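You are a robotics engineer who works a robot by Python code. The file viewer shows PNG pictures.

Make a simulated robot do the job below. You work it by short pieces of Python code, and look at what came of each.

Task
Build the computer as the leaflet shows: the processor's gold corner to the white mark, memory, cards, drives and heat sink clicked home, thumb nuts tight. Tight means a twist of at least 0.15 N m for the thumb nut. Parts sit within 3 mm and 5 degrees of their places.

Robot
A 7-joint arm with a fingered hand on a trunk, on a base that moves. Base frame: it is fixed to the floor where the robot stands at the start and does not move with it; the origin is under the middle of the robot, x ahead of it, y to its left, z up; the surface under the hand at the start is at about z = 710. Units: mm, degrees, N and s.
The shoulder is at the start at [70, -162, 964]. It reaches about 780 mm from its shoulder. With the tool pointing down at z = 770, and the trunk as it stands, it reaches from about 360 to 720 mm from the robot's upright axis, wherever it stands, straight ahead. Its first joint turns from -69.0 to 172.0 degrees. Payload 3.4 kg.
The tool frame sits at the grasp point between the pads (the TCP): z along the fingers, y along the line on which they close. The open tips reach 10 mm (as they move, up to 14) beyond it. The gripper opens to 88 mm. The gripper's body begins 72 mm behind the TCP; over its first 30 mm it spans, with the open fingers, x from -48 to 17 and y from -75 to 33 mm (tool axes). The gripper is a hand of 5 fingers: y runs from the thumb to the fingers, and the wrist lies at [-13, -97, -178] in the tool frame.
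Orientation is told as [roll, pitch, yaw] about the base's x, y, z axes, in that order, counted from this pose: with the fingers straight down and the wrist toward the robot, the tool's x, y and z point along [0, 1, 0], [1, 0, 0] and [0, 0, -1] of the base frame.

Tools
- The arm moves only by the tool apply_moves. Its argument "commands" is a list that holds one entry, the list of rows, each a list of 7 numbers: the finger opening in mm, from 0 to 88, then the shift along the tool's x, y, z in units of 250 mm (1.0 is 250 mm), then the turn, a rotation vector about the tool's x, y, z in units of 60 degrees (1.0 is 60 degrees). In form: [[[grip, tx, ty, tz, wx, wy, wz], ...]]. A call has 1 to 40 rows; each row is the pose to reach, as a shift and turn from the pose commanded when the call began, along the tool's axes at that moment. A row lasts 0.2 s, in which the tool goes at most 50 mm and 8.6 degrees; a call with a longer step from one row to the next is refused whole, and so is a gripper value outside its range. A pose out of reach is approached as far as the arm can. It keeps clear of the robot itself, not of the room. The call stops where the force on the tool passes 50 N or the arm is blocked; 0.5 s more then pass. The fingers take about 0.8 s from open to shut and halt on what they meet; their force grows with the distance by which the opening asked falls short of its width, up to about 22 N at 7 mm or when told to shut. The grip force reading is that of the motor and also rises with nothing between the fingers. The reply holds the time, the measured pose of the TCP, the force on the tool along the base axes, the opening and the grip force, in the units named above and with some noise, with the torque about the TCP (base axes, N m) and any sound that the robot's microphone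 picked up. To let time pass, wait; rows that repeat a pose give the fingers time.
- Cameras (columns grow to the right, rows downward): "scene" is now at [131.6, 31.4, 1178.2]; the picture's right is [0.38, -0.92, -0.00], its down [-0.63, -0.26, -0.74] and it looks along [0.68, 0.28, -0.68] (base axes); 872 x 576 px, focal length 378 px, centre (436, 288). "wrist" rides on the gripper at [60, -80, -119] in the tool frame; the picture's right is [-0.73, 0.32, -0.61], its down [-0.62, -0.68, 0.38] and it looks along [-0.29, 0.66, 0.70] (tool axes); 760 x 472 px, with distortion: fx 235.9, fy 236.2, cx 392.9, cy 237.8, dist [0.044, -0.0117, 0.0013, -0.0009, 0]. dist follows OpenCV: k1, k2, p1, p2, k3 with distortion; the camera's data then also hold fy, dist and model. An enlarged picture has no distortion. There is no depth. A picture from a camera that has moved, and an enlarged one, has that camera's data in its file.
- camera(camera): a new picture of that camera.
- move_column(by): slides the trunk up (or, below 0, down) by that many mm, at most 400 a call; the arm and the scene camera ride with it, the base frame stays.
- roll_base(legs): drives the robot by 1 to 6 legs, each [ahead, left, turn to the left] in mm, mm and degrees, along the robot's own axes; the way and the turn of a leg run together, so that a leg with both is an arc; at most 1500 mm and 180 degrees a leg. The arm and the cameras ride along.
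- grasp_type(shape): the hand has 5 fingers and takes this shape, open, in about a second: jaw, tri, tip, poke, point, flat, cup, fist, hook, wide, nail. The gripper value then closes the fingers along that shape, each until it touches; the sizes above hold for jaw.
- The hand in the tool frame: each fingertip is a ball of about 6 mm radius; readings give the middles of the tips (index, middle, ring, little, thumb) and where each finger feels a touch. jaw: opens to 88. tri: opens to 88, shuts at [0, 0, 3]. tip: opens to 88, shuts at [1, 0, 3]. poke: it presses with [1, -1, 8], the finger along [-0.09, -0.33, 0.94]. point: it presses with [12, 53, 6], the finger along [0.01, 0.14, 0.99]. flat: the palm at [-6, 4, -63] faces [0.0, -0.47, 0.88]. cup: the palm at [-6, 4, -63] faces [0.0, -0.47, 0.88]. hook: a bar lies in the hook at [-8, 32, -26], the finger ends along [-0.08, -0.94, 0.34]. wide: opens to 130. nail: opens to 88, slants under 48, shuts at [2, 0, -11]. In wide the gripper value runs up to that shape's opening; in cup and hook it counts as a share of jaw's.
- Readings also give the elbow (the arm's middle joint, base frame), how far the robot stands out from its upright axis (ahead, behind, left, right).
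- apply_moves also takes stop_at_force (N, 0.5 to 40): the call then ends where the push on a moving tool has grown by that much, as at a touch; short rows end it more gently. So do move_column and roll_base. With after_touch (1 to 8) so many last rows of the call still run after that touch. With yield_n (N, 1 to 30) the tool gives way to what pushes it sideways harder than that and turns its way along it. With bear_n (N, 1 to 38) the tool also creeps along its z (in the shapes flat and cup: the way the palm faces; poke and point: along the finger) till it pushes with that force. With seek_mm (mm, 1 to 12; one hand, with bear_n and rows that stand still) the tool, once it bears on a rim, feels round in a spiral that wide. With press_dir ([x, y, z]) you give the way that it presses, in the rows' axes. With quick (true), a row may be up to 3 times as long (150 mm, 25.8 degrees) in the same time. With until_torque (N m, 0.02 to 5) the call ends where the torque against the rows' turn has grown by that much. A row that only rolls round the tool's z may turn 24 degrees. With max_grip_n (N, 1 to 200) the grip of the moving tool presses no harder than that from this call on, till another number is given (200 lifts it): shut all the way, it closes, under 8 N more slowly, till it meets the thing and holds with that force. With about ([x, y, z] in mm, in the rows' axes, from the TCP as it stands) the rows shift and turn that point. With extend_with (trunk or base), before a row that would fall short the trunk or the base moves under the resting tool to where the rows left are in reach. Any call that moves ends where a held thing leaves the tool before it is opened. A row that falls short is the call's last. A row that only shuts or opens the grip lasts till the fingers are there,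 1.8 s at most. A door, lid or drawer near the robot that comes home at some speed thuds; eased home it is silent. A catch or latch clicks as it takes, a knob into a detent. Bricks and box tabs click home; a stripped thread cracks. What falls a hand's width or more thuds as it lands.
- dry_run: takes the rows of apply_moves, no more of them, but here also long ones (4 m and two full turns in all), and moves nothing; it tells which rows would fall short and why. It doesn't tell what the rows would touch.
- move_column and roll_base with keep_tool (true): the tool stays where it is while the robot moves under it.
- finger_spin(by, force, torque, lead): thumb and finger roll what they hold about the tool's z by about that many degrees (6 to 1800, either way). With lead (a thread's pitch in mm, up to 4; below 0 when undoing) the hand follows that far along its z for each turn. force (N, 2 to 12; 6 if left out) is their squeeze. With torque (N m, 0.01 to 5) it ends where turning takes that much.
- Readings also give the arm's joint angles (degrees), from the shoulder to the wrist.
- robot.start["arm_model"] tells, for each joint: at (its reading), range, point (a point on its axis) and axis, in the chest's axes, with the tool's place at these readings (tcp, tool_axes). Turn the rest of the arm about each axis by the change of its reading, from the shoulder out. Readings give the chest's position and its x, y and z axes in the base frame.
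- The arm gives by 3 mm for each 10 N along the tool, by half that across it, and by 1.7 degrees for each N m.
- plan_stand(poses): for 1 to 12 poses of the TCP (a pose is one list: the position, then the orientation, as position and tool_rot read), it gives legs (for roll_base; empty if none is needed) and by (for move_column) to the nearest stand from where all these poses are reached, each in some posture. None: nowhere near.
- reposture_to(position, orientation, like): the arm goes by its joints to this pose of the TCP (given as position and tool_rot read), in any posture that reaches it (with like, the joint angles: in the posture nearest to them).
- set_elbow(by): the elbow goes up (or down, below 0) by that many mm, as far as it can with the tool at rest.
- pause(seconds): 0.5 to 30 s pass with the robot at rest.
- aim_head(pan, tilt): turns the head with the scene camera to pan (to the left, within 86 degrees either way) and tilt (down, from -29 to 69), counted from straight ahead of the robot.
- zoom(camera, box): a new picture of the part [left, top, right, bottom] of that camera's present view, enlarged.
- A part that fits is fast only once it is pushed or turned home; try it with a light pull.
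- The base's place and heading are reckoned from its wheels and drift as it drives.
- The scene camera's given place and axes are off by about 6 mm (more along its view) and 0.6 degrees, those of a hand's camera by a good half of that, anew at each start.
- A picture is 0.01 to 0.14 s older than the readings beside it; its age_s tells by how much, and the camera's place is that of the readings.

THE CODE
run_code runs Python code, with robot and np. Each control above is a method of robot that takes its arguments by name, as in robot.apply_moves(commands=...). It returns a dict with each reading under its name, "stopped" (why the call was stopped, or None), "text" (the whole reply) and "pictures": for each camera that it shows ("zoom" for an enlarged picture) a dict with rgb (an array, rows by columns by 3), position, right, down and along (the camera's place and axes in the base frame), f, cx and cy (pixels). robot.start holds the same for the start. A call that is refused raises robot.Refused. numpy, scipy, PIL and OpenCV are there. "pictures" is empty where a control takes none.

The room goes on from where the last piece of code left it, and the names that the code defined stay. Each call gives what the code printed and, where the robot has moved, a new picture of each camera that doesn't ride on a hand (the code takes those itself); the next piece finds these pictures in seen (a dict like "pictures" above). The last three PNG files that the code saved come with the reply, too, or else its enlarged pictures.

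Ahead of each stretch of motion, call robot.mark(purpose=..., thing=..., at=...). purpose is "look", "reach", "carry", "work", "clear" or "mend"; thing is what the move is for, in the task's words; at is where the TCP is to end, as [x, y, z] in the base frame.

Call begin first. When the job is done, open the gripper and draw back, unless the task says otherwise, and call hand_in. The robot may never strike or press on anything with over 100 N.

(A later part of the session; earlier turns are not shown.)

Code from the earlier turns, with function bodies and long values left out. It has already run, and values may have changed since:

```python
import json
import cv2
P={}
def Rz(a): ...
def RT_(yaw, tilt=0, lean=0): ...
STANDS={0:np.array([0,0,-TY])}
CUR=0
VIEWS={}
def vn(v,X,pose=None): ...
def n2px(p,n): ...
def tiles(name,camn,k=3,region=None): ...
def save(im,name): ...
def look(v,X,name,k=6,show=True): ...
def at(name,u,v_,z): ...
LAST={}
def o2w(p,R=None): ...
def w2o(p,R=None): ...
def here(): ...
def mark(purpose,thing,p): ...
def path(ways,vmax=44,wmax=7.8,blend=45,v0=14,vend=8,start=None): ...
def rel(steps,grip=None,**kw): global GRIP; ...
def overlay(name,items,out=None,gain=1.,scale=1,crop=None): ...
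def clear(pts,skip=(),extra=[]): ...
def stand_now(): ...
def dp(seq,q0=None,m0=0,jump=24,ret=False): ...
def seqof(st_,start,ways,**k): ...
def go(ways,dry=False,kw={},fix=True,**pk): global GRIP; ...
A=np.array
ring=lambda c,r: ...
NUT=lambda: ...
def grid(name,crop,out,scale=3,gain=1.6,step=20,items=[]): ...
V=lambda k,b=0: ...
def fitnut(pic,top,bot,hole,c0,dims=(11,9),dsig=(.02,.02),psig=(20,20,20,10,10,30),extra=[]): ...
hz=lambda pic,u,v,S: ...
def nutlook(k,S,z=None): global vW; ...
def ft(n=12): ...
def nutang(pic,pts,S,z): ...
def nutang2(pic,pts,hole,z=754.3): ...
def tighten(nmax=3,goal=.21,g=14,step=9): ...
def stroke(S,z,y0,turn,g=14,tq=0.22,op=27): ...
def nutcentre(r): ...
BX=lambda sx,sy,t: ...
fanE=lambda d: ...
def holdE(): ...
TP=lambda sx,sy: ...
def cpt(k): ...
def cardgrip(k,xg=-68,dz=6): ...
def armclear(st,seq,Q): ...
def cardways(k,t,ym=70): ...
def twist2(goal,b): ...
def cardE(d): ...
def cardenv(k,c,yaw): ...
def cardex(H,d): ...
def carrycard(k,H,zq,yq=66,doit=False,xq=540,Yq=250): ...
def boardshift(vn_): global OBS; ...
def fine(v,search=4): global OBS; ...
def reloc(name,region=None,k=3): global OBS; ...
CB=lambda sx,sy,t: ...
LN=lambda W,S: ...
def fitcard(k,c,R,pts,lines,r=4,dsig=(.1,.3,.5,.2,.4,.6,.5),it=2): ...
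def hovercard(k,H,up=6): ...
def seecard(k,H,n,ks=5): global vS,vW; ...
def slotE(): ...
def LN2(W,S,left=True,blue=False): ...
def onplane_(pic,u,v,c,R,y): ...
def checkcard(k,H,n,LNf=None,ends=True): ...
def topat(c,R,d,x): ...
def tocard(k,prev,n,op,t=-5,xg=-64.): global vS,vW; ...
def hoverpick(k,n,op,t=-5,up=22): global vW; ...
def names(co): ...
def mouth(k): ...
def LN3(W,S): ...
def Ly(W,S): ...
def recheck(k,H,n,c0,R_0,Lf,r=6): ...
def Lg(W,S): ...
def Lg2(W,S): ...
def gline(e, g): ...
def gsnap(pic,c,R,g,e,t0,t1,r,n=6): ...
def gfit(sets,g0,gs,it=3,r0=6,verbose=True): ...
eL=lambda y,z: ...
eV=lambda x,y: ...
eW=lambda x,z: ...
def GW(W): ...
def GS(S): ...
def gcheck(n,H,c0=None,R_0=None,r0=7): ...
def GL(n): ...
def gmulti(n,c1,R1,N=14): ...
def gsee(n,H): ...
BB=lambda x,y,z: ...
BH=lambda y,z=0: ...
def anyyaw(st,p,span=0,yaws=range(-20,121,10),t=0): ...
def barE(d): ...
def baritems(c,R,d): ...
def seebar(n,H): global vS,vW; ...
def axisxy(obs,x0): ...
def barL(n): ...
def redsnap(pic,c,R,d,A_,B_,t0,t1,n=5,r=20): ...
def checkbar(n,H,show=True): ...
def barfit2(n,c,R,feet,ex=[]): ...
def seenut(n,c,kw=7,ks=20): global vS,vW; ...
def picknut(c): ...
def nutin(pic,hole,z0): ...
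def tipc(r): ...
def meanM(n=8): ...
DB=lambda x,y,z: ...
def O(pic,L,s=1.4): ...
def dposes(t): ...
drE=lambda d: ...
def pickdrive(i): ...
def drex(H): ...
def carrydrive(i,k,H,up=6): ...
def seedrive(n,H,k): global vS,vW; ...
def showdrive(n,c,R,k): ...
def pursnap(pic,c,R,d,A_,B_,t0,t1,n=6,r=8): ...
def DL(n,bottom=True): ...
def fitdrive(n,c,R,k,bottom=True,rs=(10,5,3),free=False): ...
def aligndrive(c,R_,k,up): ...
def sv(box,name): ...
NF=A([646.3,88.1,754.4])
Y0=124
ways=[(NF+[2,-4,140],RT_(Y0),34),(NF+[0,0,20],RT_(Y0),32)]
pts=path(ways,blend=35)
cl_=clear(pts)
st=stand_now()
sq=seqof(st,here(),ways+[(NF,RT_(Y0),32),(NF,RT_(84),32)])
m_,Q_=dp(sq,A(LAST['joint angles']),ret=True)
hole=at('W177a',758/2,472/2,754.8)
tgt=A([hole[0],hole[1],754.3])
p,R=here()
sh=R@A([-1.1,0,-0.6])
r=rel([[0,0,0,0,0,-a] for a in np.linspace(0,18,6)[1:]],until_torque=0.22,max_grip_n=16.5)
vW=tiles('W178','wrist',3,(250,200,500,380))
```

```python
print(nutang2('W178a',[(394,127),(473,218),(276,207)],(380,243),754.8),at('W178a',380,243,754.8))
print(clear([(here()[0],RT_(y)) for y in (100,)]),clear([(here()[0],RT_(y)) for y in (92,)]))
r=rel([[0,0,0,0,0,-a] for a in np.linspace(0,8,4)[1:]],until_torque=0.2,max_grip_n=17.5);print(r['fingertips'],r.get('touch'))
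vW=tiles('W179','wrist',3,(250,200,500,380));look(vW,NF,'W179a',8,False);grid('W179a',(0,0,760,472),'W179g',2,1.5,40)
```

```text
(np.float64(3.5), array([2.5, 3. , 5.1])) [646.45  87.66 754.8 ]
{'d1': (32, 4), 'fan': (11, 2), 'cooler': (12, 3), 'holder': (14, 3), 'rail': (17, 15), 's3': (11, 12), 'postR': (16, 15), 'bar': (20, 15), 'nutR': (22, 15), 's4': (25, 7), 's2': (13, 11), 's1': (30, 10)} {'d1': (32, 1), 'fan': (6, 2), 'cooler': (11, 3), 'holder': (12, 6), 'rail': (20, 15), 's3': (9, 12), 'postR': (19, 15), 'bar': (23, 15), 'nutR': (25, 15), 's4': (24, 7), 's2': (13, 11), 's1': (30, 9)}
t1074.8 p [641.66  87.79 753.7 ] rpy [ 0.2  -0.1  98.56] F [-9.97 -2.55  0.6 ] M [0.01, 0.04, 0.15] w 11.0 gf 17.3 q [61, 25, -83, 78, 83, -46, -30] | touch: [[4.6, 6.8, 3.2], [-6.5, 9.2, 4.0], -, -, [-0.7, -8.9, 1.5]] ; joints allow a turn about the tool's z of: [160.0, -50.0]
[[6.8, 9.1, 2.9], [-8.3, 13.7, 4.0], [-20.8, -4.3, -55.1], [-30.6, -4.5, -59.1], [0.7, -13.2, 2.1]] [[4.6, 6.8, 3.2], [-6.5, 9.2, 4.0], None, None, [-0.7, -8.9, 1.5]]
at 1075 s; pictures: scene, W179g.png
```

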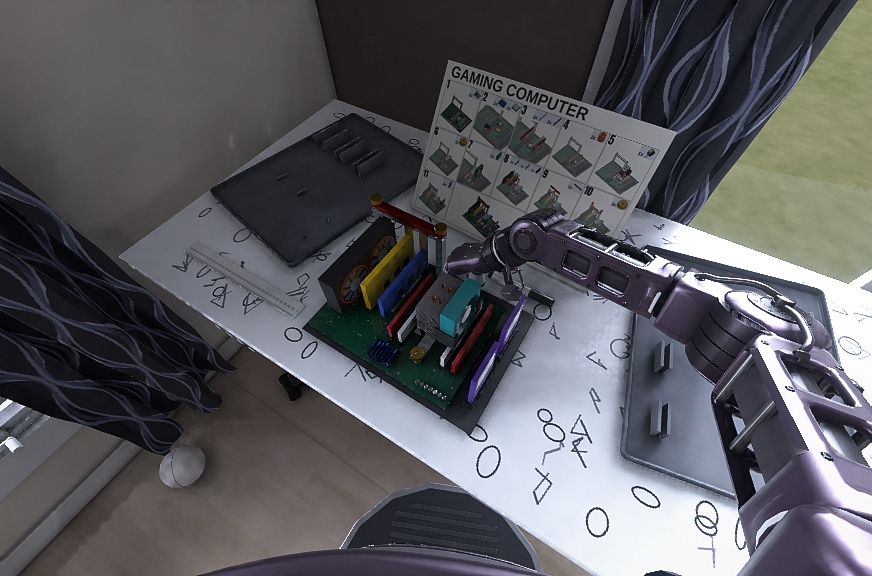

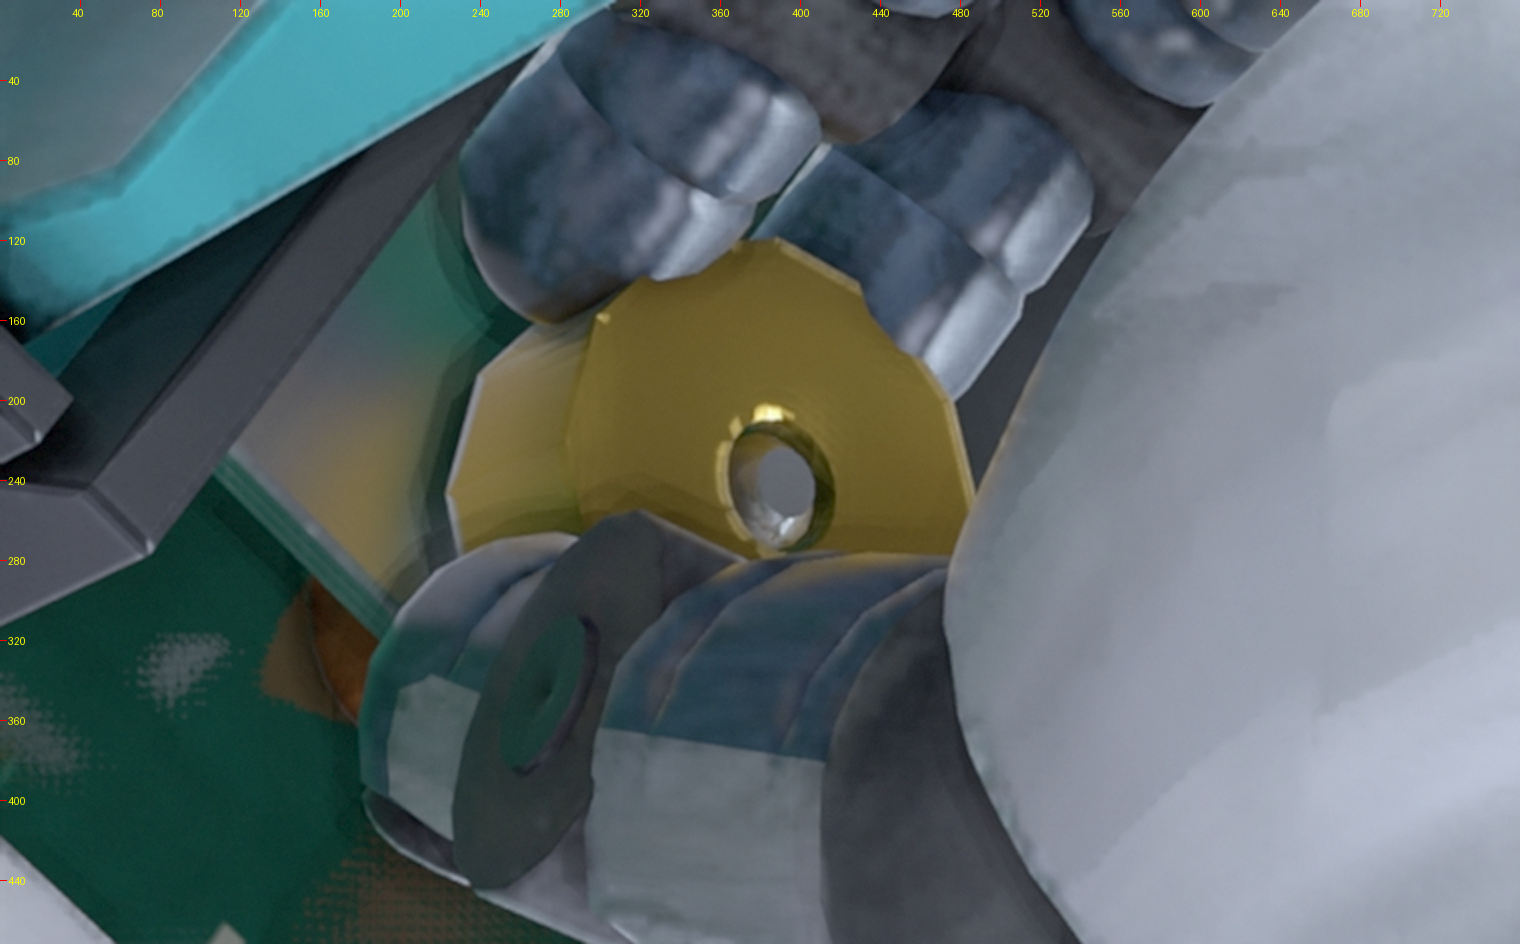

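```python
print(nutang2('W179a',[(388,119),(474,198),(283,218)],(388,239),754.8),at('W179a',388,239,754.8))
def Mnut(r):
    B=Rz(STANDS[CUR][2]);F=B@A(r['wrist_force']);d=(here()[0]-NF)/1000
    return round(r['wrist_torque'][2]+d[0]*F[1]-d[1]*F[0],3)
print(Mnut(LAST))
r=rel([[0,0,0,0,0,-a] for a in np.linspace(0,6,4)[1:]],max_grip_n=18.5,stop_at_force=8);print(r['fingertips'],r.get('touch'),Mnut(r))
vW=tiles('W180','wrist',3,(250,200,500,380));look(vW,NF,'W180a',8,False);grid('W180a',(0,0,760,472),'W180g',2,1.5,40)
print(clear([here()]))
```

```text
(np.float64(3.1), array([2.7, 2.8, 4. ])) [646.72  87.89 754.8 ]
0.159
t1075.8 p [641.19  87.96 753.8 ] rpy [ 0.1  -0.2  92.56] F [-8.15 -1.94 -0.5 ] M [0.05, -0.02, 0.1] w 11.1 gf 19.0 q [61, 26, -84, 81, 76, -44, -18] | touch: [[4.3, 5.9, 2.5], [-7.9, 10.9, 3.2], -, -, [-2.6, -9.3, 2.0]] ; joints allow a turn about the tool's z of: [70.0, -60.0]
[[6.8, 9.1, 2.9], [-7.5, 14.6, 3.8], [-20.8, -4.3, -55.1], [-30.6, -4.5, -59.1], [-0.7, -12.4, 2.0]] [[4.3, 5.9, 2.5], [-7.9, 10.9, 3.2], None, None, [-2.6, -9.3, 2.0]] 0.109
{'d1': (32, 1), 'fan': (4, 2), 'cooler': (9, 3), 'holder': (10, 6), 'rail': (19, 15), 's3': (9, 12), 'postR': (18, 15), 'bar': (22, 15), 'nutR': (24, 15), 's4': (24, 7), 's2': (12, 11), 's1': (30, 9)}
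at 1076 s; pictures: scene, W180g.png
```

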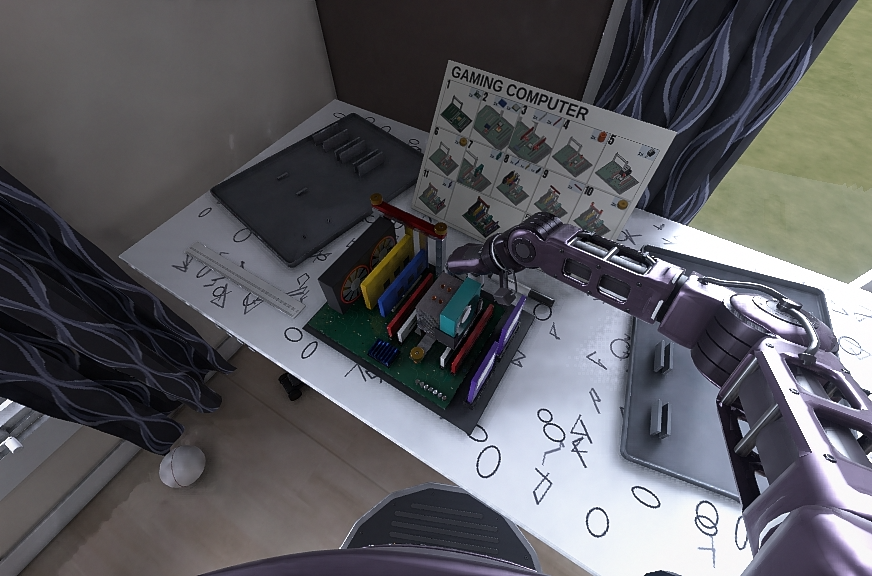

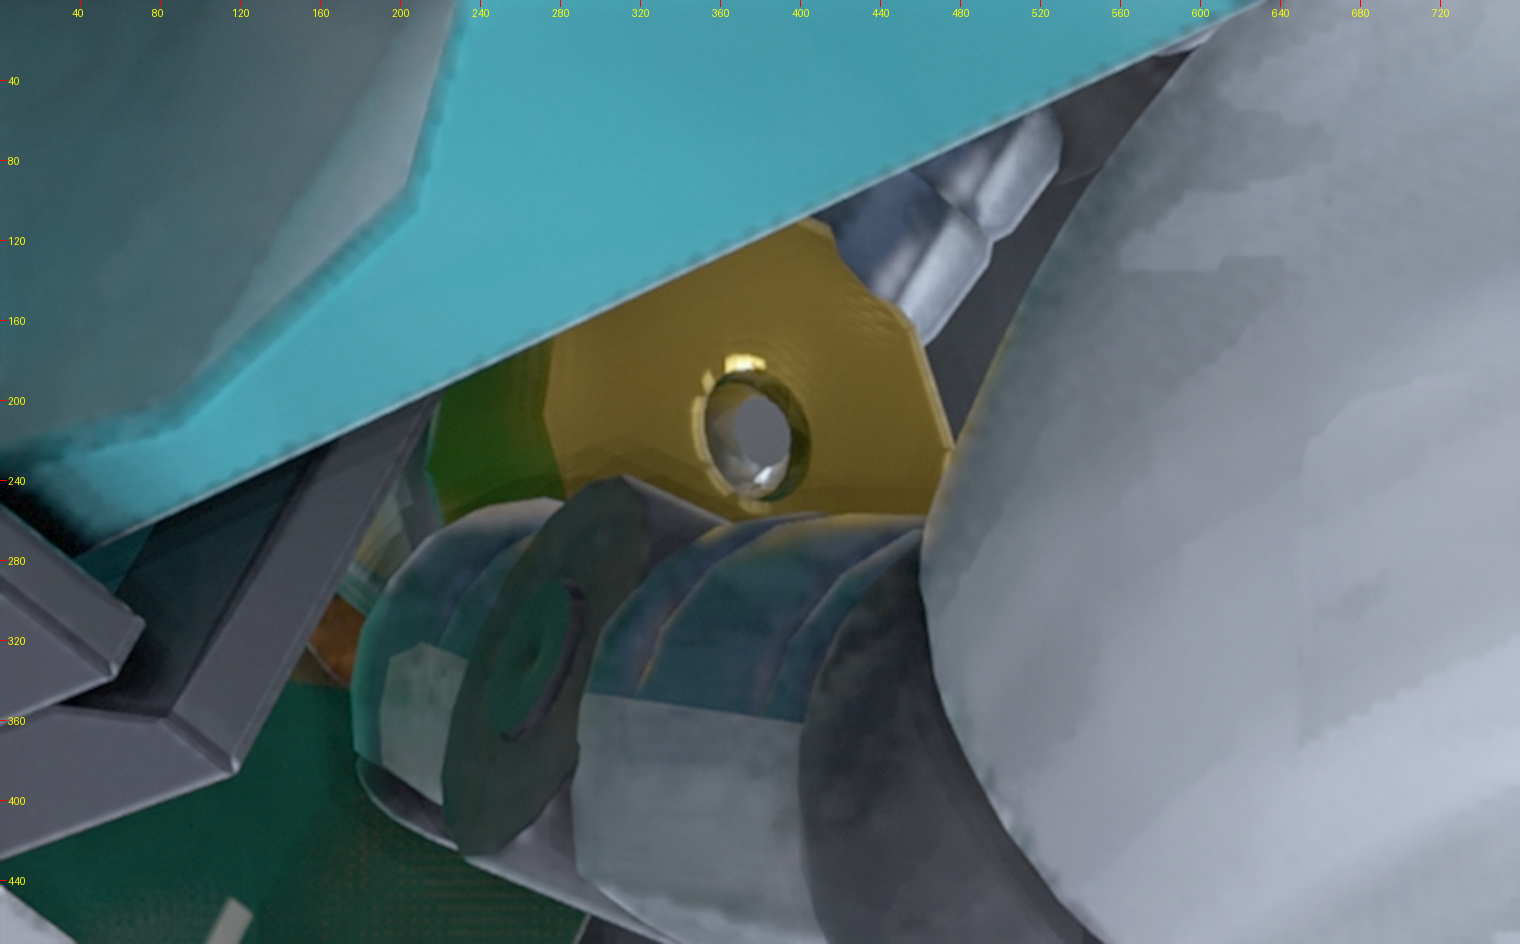

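```python
print(nutang2('W180a',[(455,161),(476,227),(272,207)],(377,217),754.8),at('W180a',377,217,754.8))
print(LAST['text'])
print(LAST.keys())
```

```text
(np.float64(3.6), array([4.8, 2.9, 3.2])) [645.36  89.44 754.8 ]
time_s: 1075.8
position: [562.0, 302.3, 753.8]
tool_rot: [0.1, -0.2, 112.5]
wrist_force: [-7.0, -4.6, -0.5]
wrist_torque: [0.05, 0.0, 0.1]
width: 11.1
finger_force: 19.0
shape: tri
fingertips: [[6.8, 9.1, 2.9], [-7.5, 14.6, 3.8], [-20.8, -4.3, -55.1], [-30.6, -4.5, -59.1], [-0.7, -12.4, 2.0]]
touch: [[4.3, 5.9, 2.5], [-7.9, 10.9, 3.2], -, -, [-2.6, -9.3, 2.0]]
joint angles: [61.0, 26.0, -83.6, 81.2, 76.4, -43.8, -18.4]
elbow: [631.4, -37.4, 987.5]
joints allow a turn about the tool's z of: [70.0, -60.0]
trunk travel left (down, up): [-613.0, 327.0]
robot x, y, heading: [207.8, -68.8, 44.1]
stands out: [568.0, 261.0, 261.0, 340.0]
chest position: [207.9, -66.8, 1127.2]
chest axes: [[0.721, 0.6929, 0.0003], [-0.6929, 0.721, 0.0011], [0.0005, -0.001, 1.0]]
head pan, tilt: [8.0, 55.9]
dict_keys(['stopped', 'text', 'time_s', 'position', 'tool_rot', 'wrist_force', 'wrist_torque', 'width', 'finger_force', 'shape', 'fingertips', 'touch', 'joint angles', 'elbow', "joints allow a turn about the tool's z of", 'trunk travel left (down, up)', 'robot x, y, heading', 'stands out', 'chest position', 'chest axes', 'head pan, tilt', 'pictures'])
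at 1076 s; pictures: none, as the robot has not moved
```

```python
mark('mend','thumb nut',NF)
r=rel([[0,0,0]],grip=28)
R1_=RT_(111);t2=A([646.3,88.1,755.2])+R1_@A([-1.2,0,0])
r=go([(t2,R1_,28)],wmax=8,vend=15,v0=25)
r=rel([[0,0,0]],grip=0,max_grip_n=6.5);print(r['fingertips'],r.get('touch'),tipc(r))
try: print(nutcentre(r))
except Exception as e: print(e)
```

```text
t1078.3 p [641.53  88.9  752.4 ] rpy [ 0.2  -0.4  93.06] F [ 0.12 -0.26 -0.2 ] M [0.02, -0.01, 0.0] w 28.7 gf 0.1 q [61, 26, -84, 81, 77, -44, -19] | mean force: [0.28, -0.79, 0.28] ; joints allow a turn about the tool's z of: [70.0, -60.0]
t1079.5 p [647.78  89.72 754.5 ] rpy [ -0.2   -0.1  109.96] F [ 0.77 -0.81  0.9 ] M [0.0, -0.02, 0.0] w 28.1 gf 0.1 q [62, 22, -80, 71, 93, -52, -49] | touch: [-, [-5.6, 38.4, -7.9], -, -, -] ; joints allow a turn about the tool's z of: [90.0, -40.0]
t1081.4 p [647.53  89.92 754.4 ] rpy [ -0.3   -0.1  109.96] F [-2.65  1.49  0.5 ] M [0.01, 0.02, 0.01] w 13.8 gf 7.1 q [62, 22, -80, 71, 93, -52, -49] | mean force: [-0.51, -0.02, 0.33] ; touch: [[6.1, 8.3, 2.7], [-5.1, 7.9, 3.6], -, -, [-0.2, -10.8, 2.7]] ; joints allow a turn about the tool's z of: [90.0, -40.0]
[[8.5, 11.4, 3.1], [-8.3, 12.1, 4.0], [-21.3, -6.2, -53.3], [-30.2, -5.6, -58.1], [0.2, -15.7, 3.3]] [[6.1, 8.3, 2.7], [-5.1, 7.9, 3.6], None, None, [-0.2, -10.8, 2.7]] [-0.4 -0.7 15. ]
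[ 0.9 -0.6]
at 1081 s; pictures: scene
```

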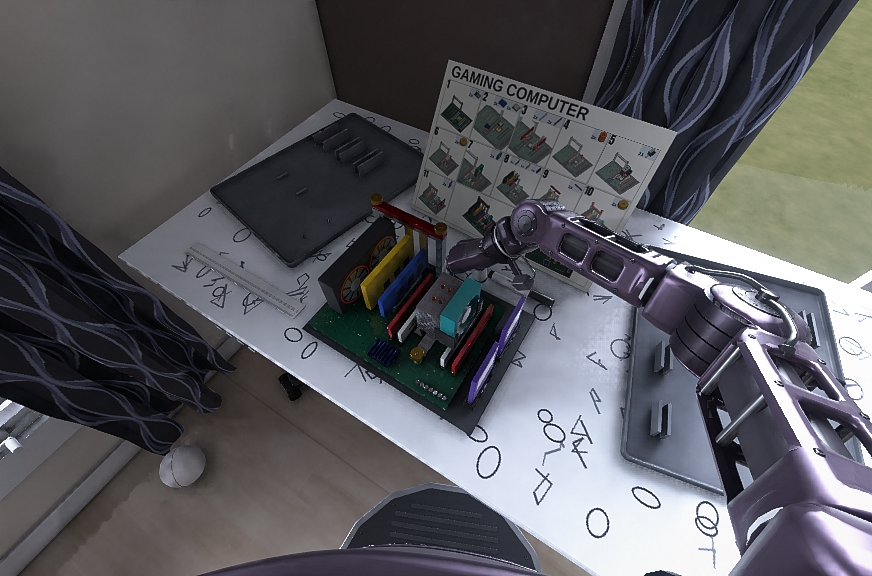

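```python
mark('work','thumb nut',NF)
def dryp(steps):
    p,R=here();rows=[[0.]+[float(x) for x in R.T@A(s[:3])/250]+[float(x) for x in R.T@A(s[3:])/60] for s in steps]
    t=robot.dry_run(commands=[rows])['text'];a=np.array(json.loads(t.split('(base frame): ')[1].split('\n')[0]))
    Re=w2o(p,Rz(steps[-1][5])@R)[1];return o2w((a-np.array(LAST['fingertips'])@Re.T).mean(0))[0]
print('predicted',dryp([[0,0,0,0,0,-0.01]]),dryp([[0,0,0,0,0,-7],[0,0,0,0,0,-14]]),dryp([[0,0,0,0,0,-8],[0,0,0,0,0,-16],[0,0,0,0,0,-22]]))
stp=[[0,0,0,0,0,0]]+[[0.09*a,-0.04*a,0,0,0,-a] for a in (2,5,8,11,13)]
r=rel(stp,grip=0,max_grip_n=18);print(r['fingertips'],r.get('touch'),tipc(r),Mnut(r))
vW=tiles('W181','wrist',3,(250,200,500,380));look(vW,NF,'W181a',8,False);grid('W181a',(0,0,760,472),'W181g',2,1.5,40)
```

```text
predicted [648.34  88.62 754.95] [647.8   88.79 754.95] [647.89  88.5  754.95]
t1082.9 p [647.28  88.63 756.3 ] rpy [-0.1   0.2  97.36] F [-5.68  3.12  0.1 ] M [0.05, 0.0, 0.05] w 12.1 gf 18.2 q [61, 25, -82, 78, 82, -46, -28] | touch: [[5.1, 7.8, 3.0], [-5.7, 9.0, 4.0], -, -, [-1.6, -11.0, 2.1]] ; joints allow a turn about the tool's z of: [160.0, -50.0]
[[7.4, 10.5, 2.9], [-6.7, 13.3, 4.8], [-21.2, -3.6, -55.3], [-32.0, -5.6, -59.1], [-2.5, -13.7, 2.5]] [[5.1, 7.8, 3.0], [-5.7, 9.0, 4.0], None, None, [-1.6, -11.0, 2.1]] [-2.   0.2 13.9] 0.056
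at 1083 s; pictures: scene, W181g.png
```

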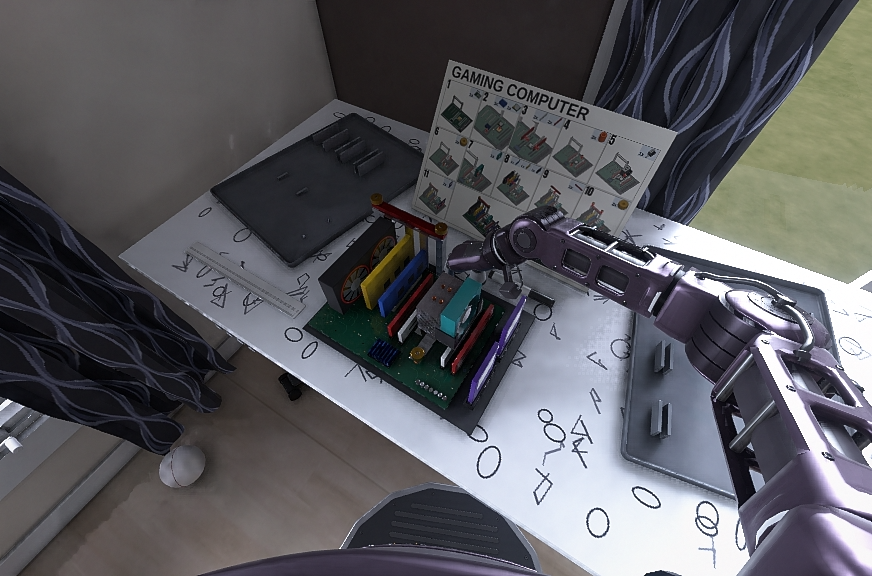

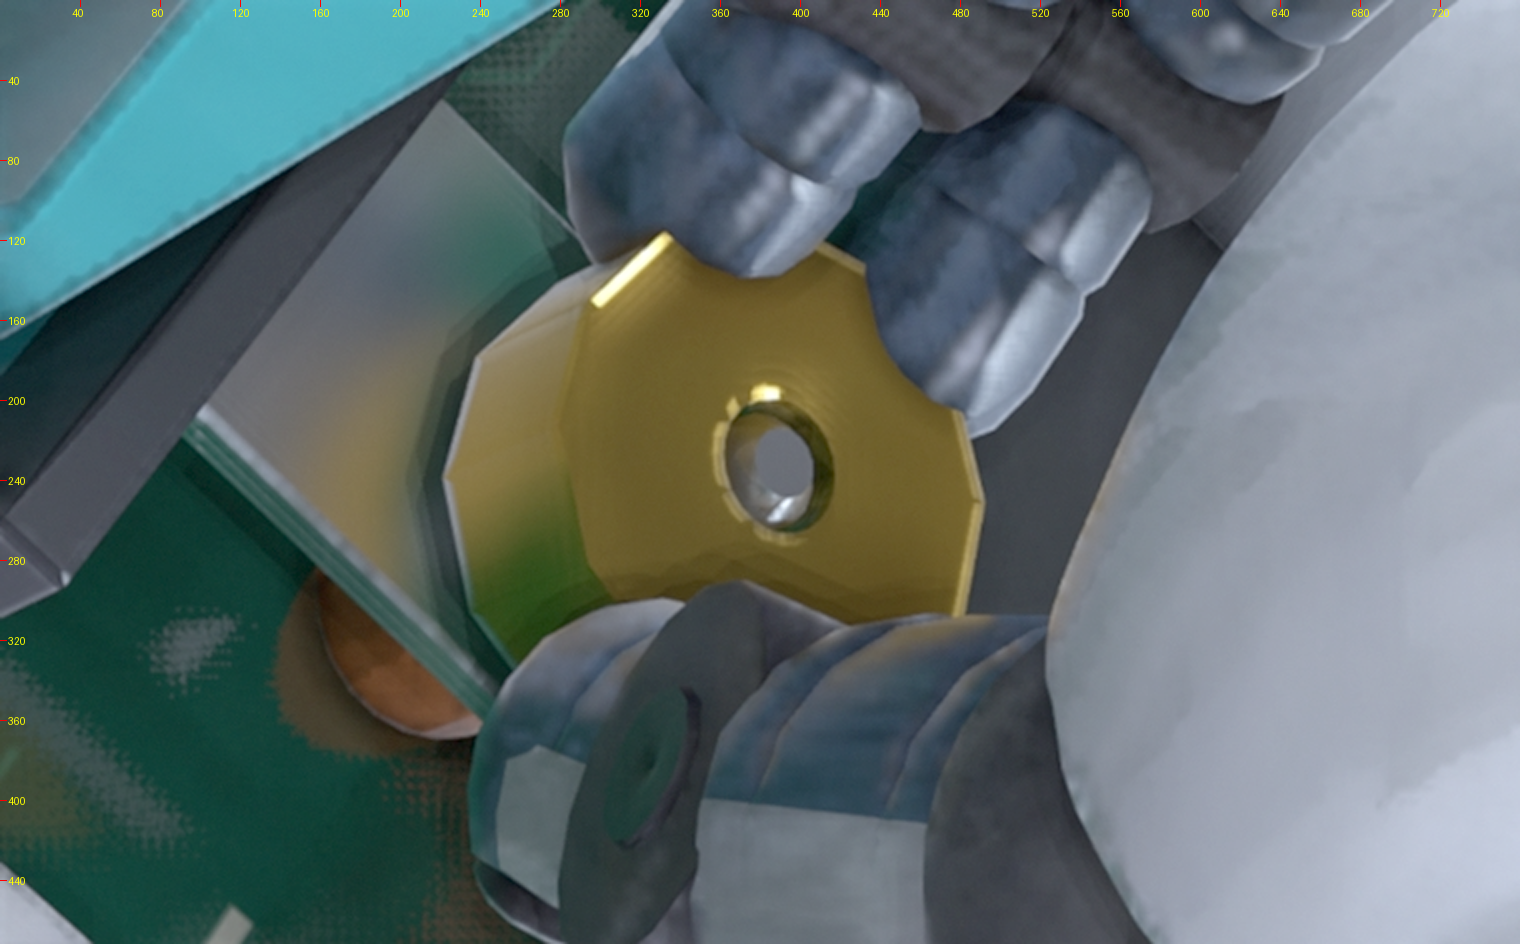

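```python
for y in (89,84,79,75): print(y,{k:v for k,v in clear([(here()[0],RT_(y))]).items() if v[0]<14})
r=rel([[0,0,0,0,0,-a] for a in (3,6,8.5)],grip=0,max_grip_n=18.5);print(r['fingertips'],r.get('touch'),tipc(r),Mnut(r))
vW=tiles('W182','wrist',3,(250,200,500,380));look(vW,NF,'W182a',8,False);grid('W182a',(0,0,760,472),'W182g',2,1.5,40)
```

```text
89 {'fan': (8, 2), 's3': (12, 12)}
84 {'fan': (5, 2), 'cooler': (12, 2), 'holder': (10, 6), 's3': (12, 12)}
79 {'fan': (2, 2), 'cooler': (10, 2), 'holder': (7, 6), 's3': (11, 12)}
75 {'fan': (-1, 2), 'cooler': (8, 2), 'holder': (4, 6), 's3': (11, 12)}
t1084.0 p [645.91  89.55 755.7 ] rpy [-0.1  -0.2  88.96] F [-5.48  3.37  0.4 ] M [0.03, 0.03, 0.13] w 11.8 gf 18.8 q [62, 26, -85, 82, 73, -43, -11] | touch: [[4.8, 6.6, 3.1], [-3.8, 10.0, 3.4], -, -, [-2.2, -10.3, 1.8]] ; joints allow a turn about the tool's z of: [70.0, -60.0]
[[7.3, 10.4, 3.2], [-5.2, 12.3, 3.3], [-21.2, -3.6, -55.3], [-32.0, -5.6, -59.1], [-2.5, -13.7, 2.5]] [[4.8, 6.6, 3.1], [-3.8, 10.0, 3.4], None, None, [-2.2, -10.3, 1.8]] [-0.7 -0.4 13.4] 0.137
at 1084 s; pictures: scene, W182g.png
```

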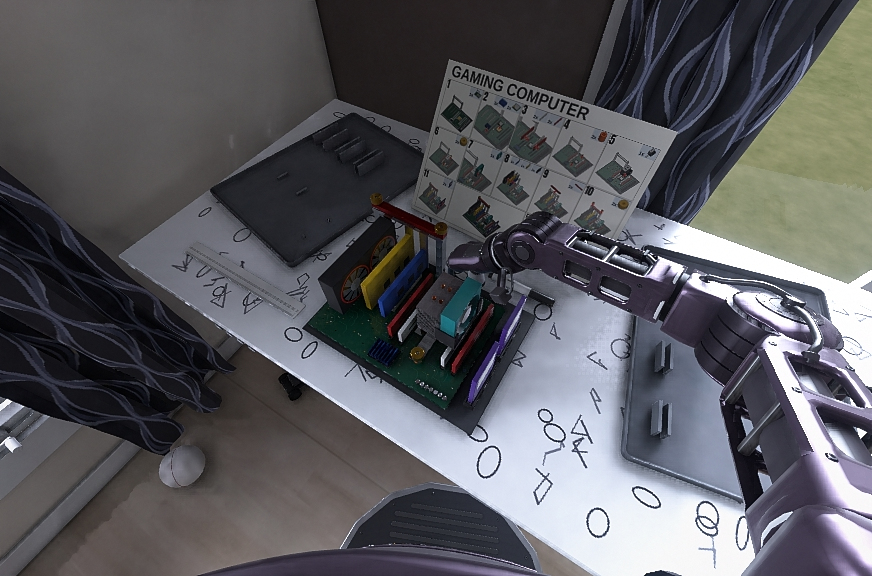

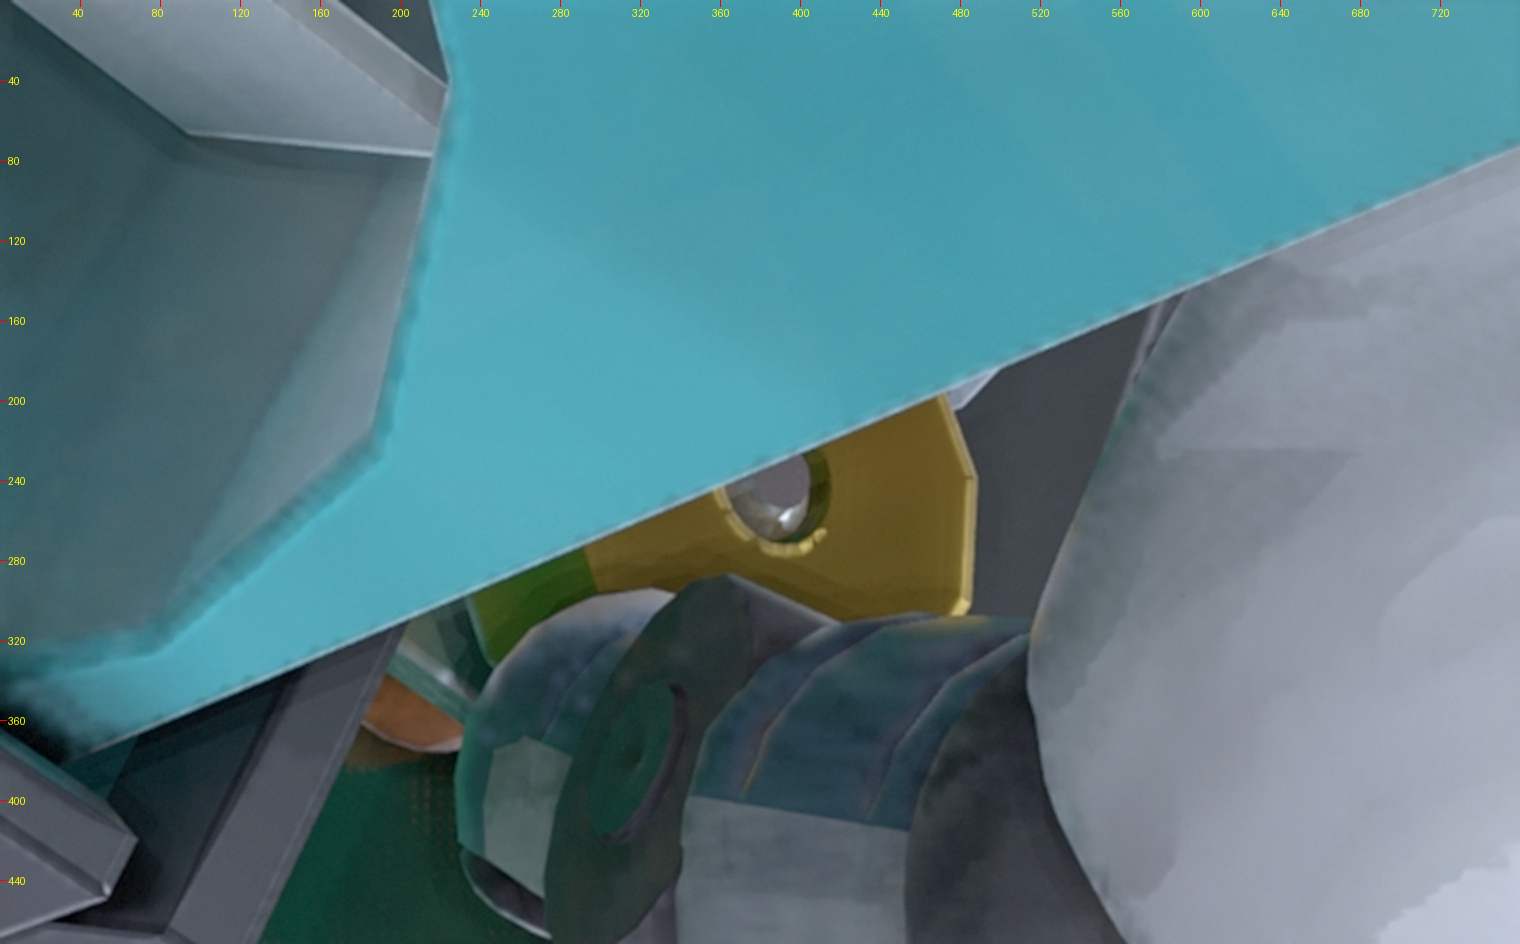

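```python
print(nutang2('W181a',[(492,250),(280,212),(294,280),(296,149),(334,115)],(388,233),754.8))
print(nutang2('W182a',[(488,238),(485,304)],(387,240),754.8))
r=rel([[0.06*a,-0.05*a,0,0,0,-a] for a in (2.5,5)],grip=0,max_grip_n=19);print(r['fingertips'],r.get('touch'),tipc(r),Mnut(r))
vW=tiles('W183','wrist',3,(250,200,500,380));look(vW,NF,'W183a',8,False);grid('W183a',(0,0,760,472),'W183g',2,1.5,40)
vS=tiles('S183','scene',3,(380,200,660,400));look(vS,A([615,55,845]),'S183a',8,True)
```

```text
(np.float64(3.5), array([4.8, 3.3, 3.2, 2.2, 4. ]))
(np.float64(4.5), array([5., 4.]))
t1084.9 p [646.07  89.7  755.8 ] rpy [-0.2   0.2  84.06] F [-5.87  4.04 -0.4 ] M [-0.01, 0.04, 0.19] w 11.2 gf 19.0 q [61, 27, -85, 85, 66, -43, -2] | touch: [[5.5, 7.4, 3.3], [-3.7, 10.1, 4.0], -, -, [-0.3, -10.1, 2.5]] ; joints allow a turn about the tool's z of: [60.0, -70.0]
[[7.3, 9.1, 3.3], [-3.9, 13.2, 2.3], [-21.2, -3.6, -55.3], [-32.0, -5.6, -59.1], [0.0, -14.3, 2.1]] [[5.5, 7.4, 3.3], [-3.7, 10.1, 4.0], None, None, [-0.3, -10.1, 2.5]] [-2.6 -0.6 13.9] 0.198
at 1085 s; pictures: scene, W183g.png, S183a.png
```

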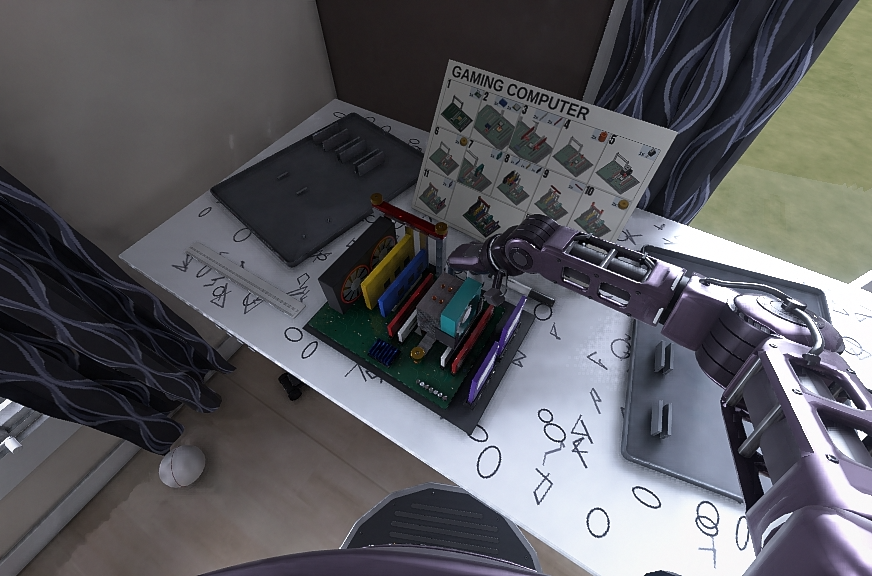

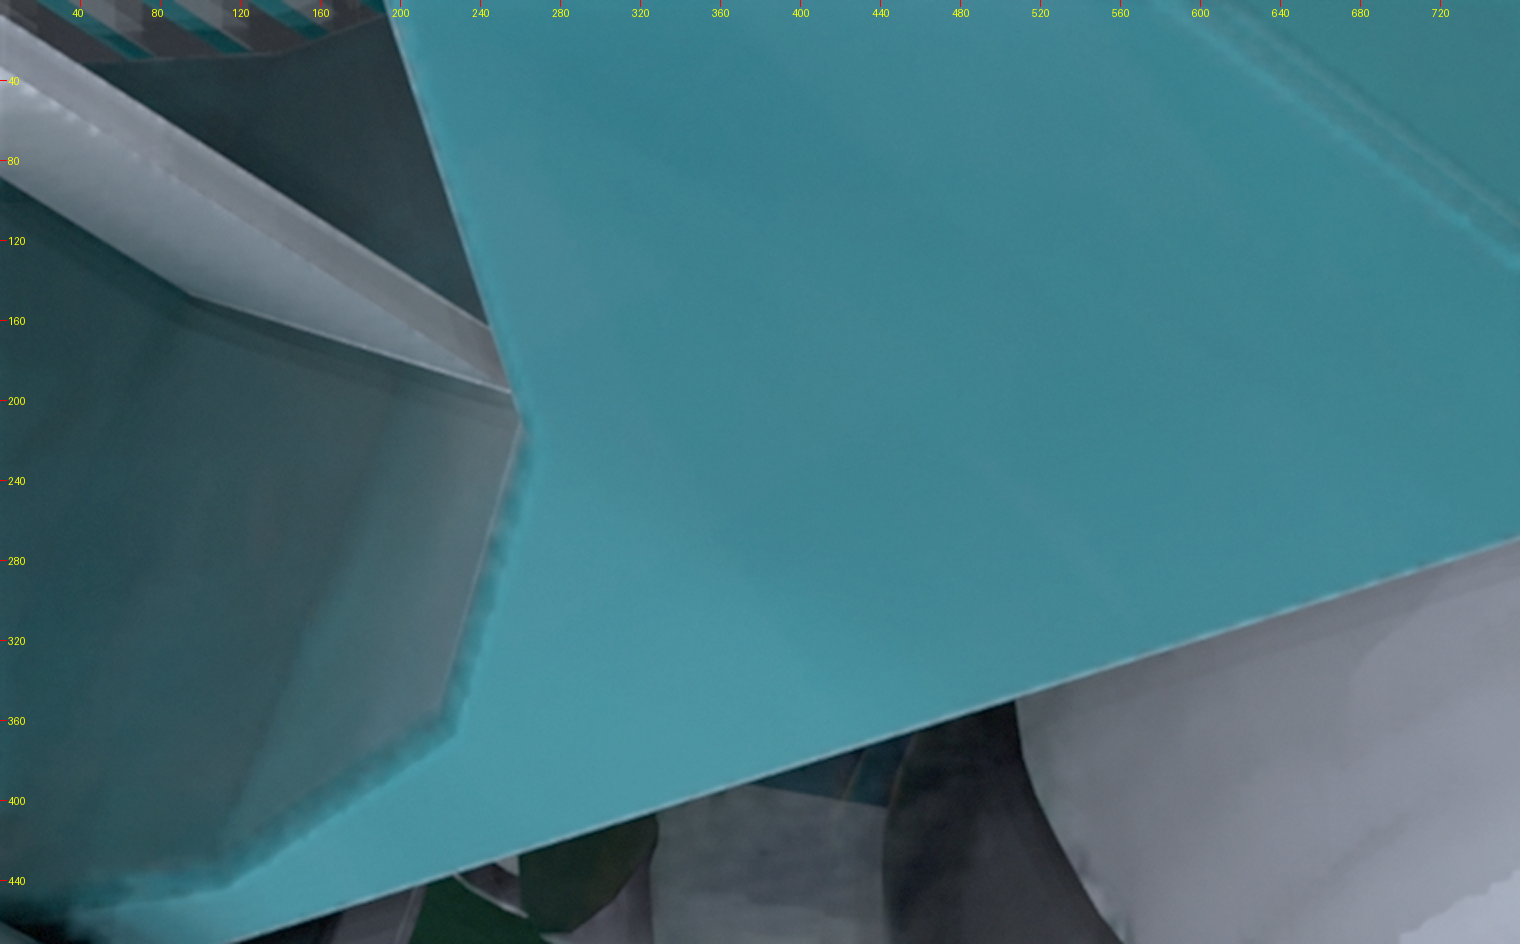

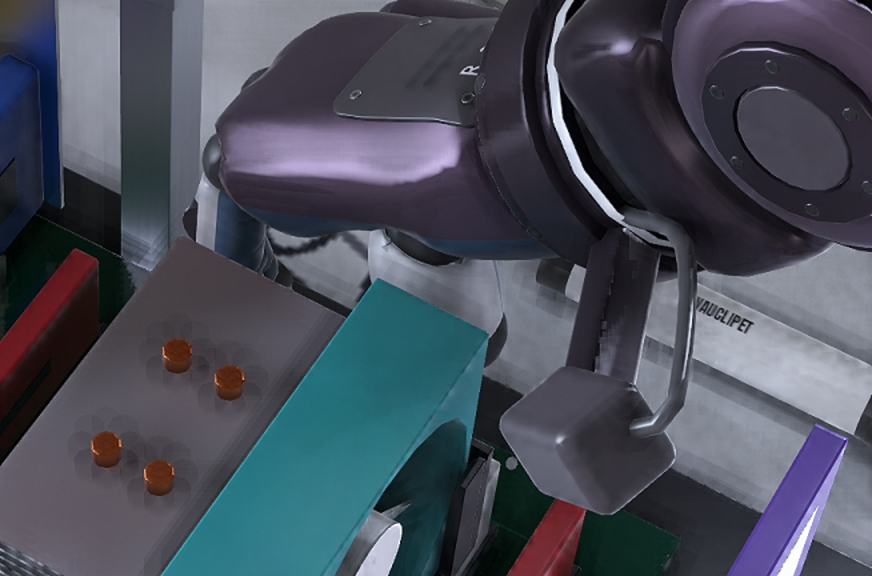

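```python
END=A([560,-90,925.])
mark('clear','thumb nut',END)
r=rel([[0,-1,0]],grip=26.5)
ways=[(A([647.5,88,775]),RT_(86),27),(A([650,86,830]),RT_(94),30),(A([648,80,900]),RT_(100),50),(END,RT_(100),80)]
pts=path(ways,blend=30);cl_=clear(pts);print(cl_)
print(dp(seqof(stand_now(),here(),ways),A(LAST['joint angles'])))
if min(v[0] for v in cl_.values())>=3 and not r.get('touch'):
    r=go(ways,blend=30)
    vS=tiles('S184','scene',3,(250,150,650,480));fine(vS);look(vS,A([570,130,770]),'S184a',3,True);print(boardshift('S184'))
```

```text
t1085.6 p [648.69  85.77 754.9 ] rpy [-0.2   0.2  83.66] F [-1.81  2.04  0.2 ] M [0.01, 0.07, 0.03] w 21.2 gf 0.0 q [61, 27, -84, 85, 66, -43, -2] | touch: [[4.8, 11.2, 3.7], -, -, -, -] ; joints allow a turn about the tool's z of: [60.0, -70.0]
{'fan': (12, 2), 'cooler': (18, 3), 'holder': (21, 7), 'rail': (21, 10), 'postR': (19, 10), 'bar': (19, 10), 'nutR': (15, 10), 's3': (22, 12), 's2': (25, 11), 's4': (37, 12)}
11.754302520706972
at 1086 s; pictures: scene
```

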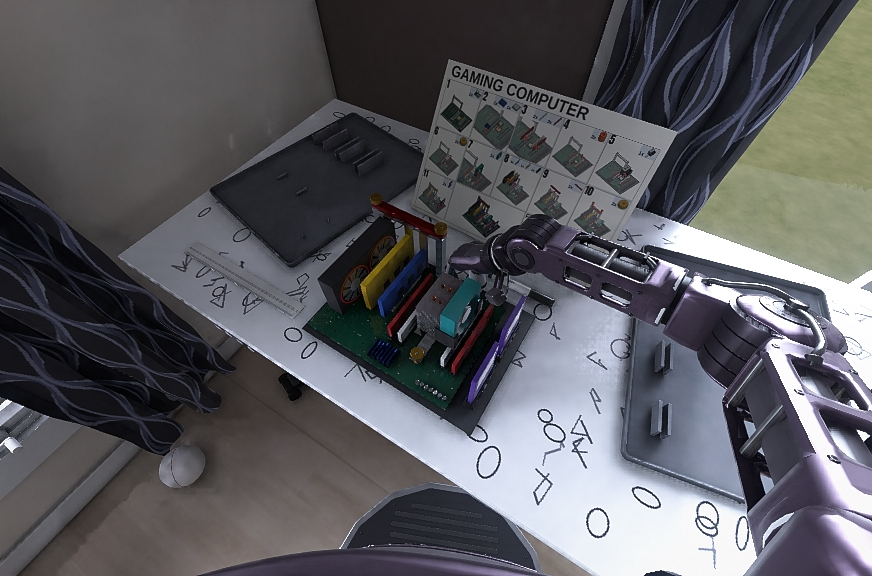

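```python
Rn=here()[1]
ways=[(A([647,88,772]),Rn,28),(A([650,86,830]),RT_(92),30),(A([648,80,900]),RT_(100),50),(END,RT_(100),80)]
pts=path(ways,blend=30,v0=6);cl_=clear(pts);print(cl_)
assert min(v[0] for v in cl_.values())>=3
r=go(ways,blend=30,v0=6)
vS=tiles('S184','scene',3,(250,150,650,480));fine(vS);look(vS,A([570,130,770]),'S184a',2.6,False);print(boardshift('S184'))
save(np.clip(255*(P['S184a']['rgb']/255.)**(1/1.4),0,255).astype(np.uint8),'S184b')
vW=tiles('W184','wrist',3,(0,0,760,472));save(vW['pics'][0]['rgb'],'W184f')
```

```text
{'fan': (7, 2), 'd1': (38, 2), 'cooler': (15, 3), 'holder': (15, 6), 'rail': (19, 10), 'postR': (19, 10), 'bar': (19, 10), 'nutR': (17, 10), 's3': (15, 12), 's4': (33, 12), 's1': (37, 11), 's2': (20, 11)}
t1088.4 p [560.58 -90.87 925.5 ] rpy [ 0.    0.1  99.96] F [ 0.17  0.47 -0.5 ] M [0.04, 0.01, 0.0] w 80.5 gf 0.0 q [71, 65, -74, 132, 91, -58, -12] | joints allow a turn about the tool's z of: [30.0, -180.0]
S184 board 25 table 27 med 0.21 d [0.01, 0.06, -0.1, -0.06, -0.02, 0.02]
S184 table 27 [-0.75, 0.15, -0.08] rms 0.09
S184 board 25 [0.01, 0.0, 0.01] rms 0.02
{'table': array([-0.75,  0.15, -0.08]), 'board': array([0.01, 0.  , 0.01])}
at 1088 s; pictures: scene, S184b.png, W184f.png
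```

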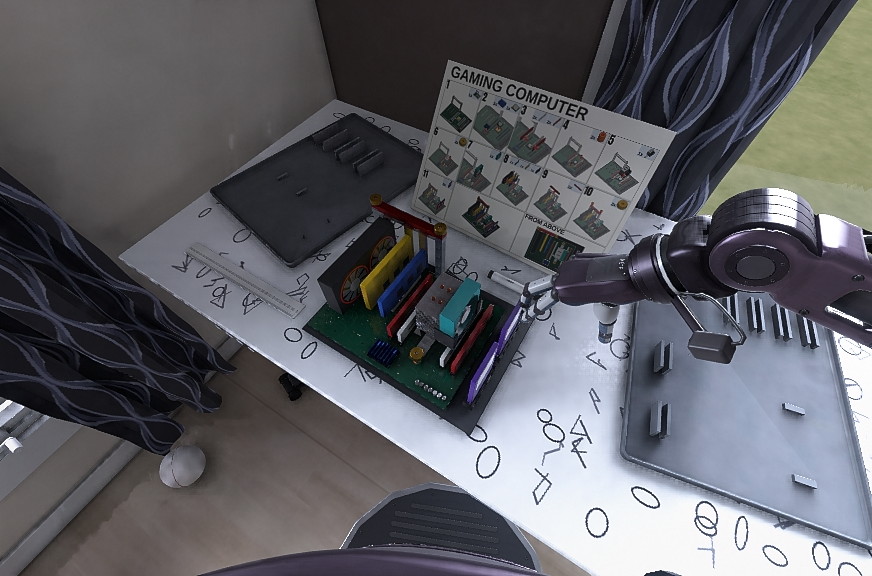

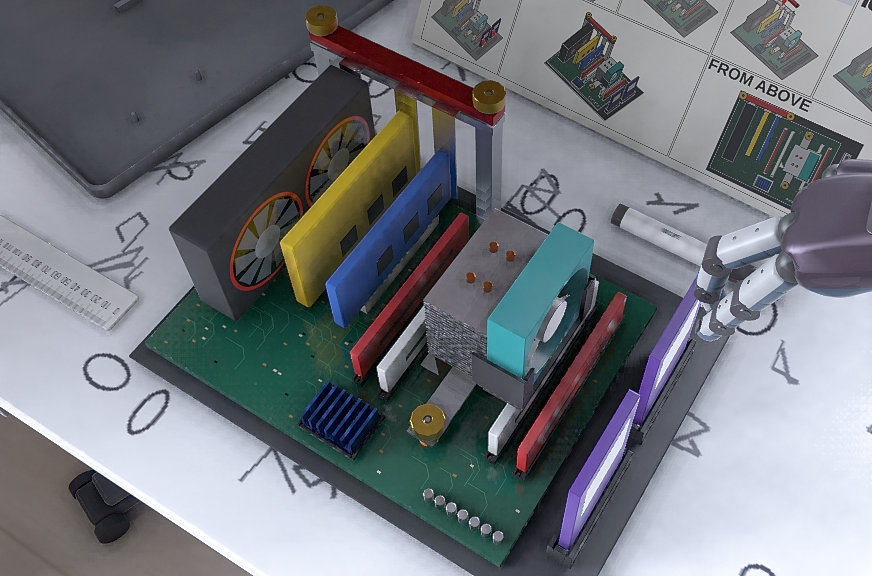

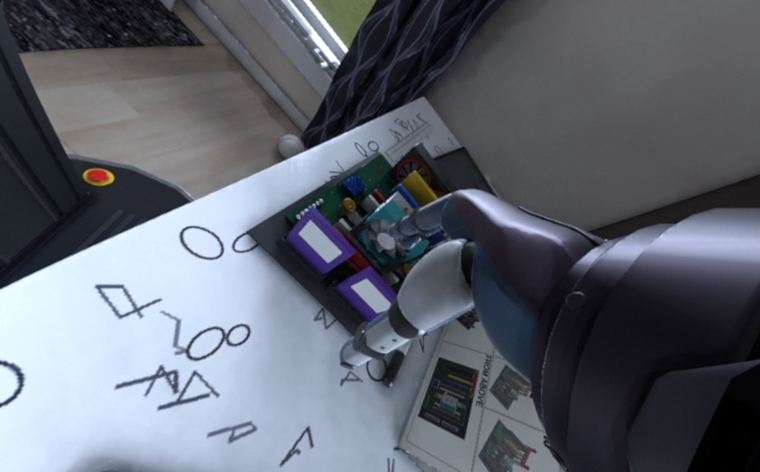

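```python
v0=VIEWS['S176'];c=A([600,120,770])
def pick(v):
    b=None
    for p in v['pics'][1:]:
        u=n2px(p,vn(v,c));m=min(u[0],872-u[0],u[1],576-u[1])
        if b is None or m>b[0]: b=(m,p)
    return b[1]
pa=pick(v0);pb=pick(VIEWS['S184'])
ga,gb=[cv2.cvtColor(p['rgb'],cv2.COLOR_RGB2GRAY) for p in (pa,pb)]
orb=cv2.SIFT_create();ka,da=orb.detectAndCompute(ga,None);kb,db_=orb.detectAndCompute(gb,None)
ms=[m for m,n in cv2.BFMatcher().knnMatch(da,db_,k=2) if m.distance<.7*n.distance]
Hh,inl=cv2.findHomography(np.float32([ka[m.queryIdx].pt for m in ms]),np.float32([kb[m.trainIdx].pt for m in ms]),cv2.RANSAC,1.5)
wa=cv2.warpPerspective(pa['rgb'],Hh,(872,576));print(len(ms),inl.sum())
df=np.clip(np.abs(wa.astype(int)-pb['rgb'].astype(int))*4,0,255).astype(np.uint8)
save(np.hstack([pb['rgb'],df]),'cmp')
```

```text
285 240
at 1088 s; pictures: cmp.png
```

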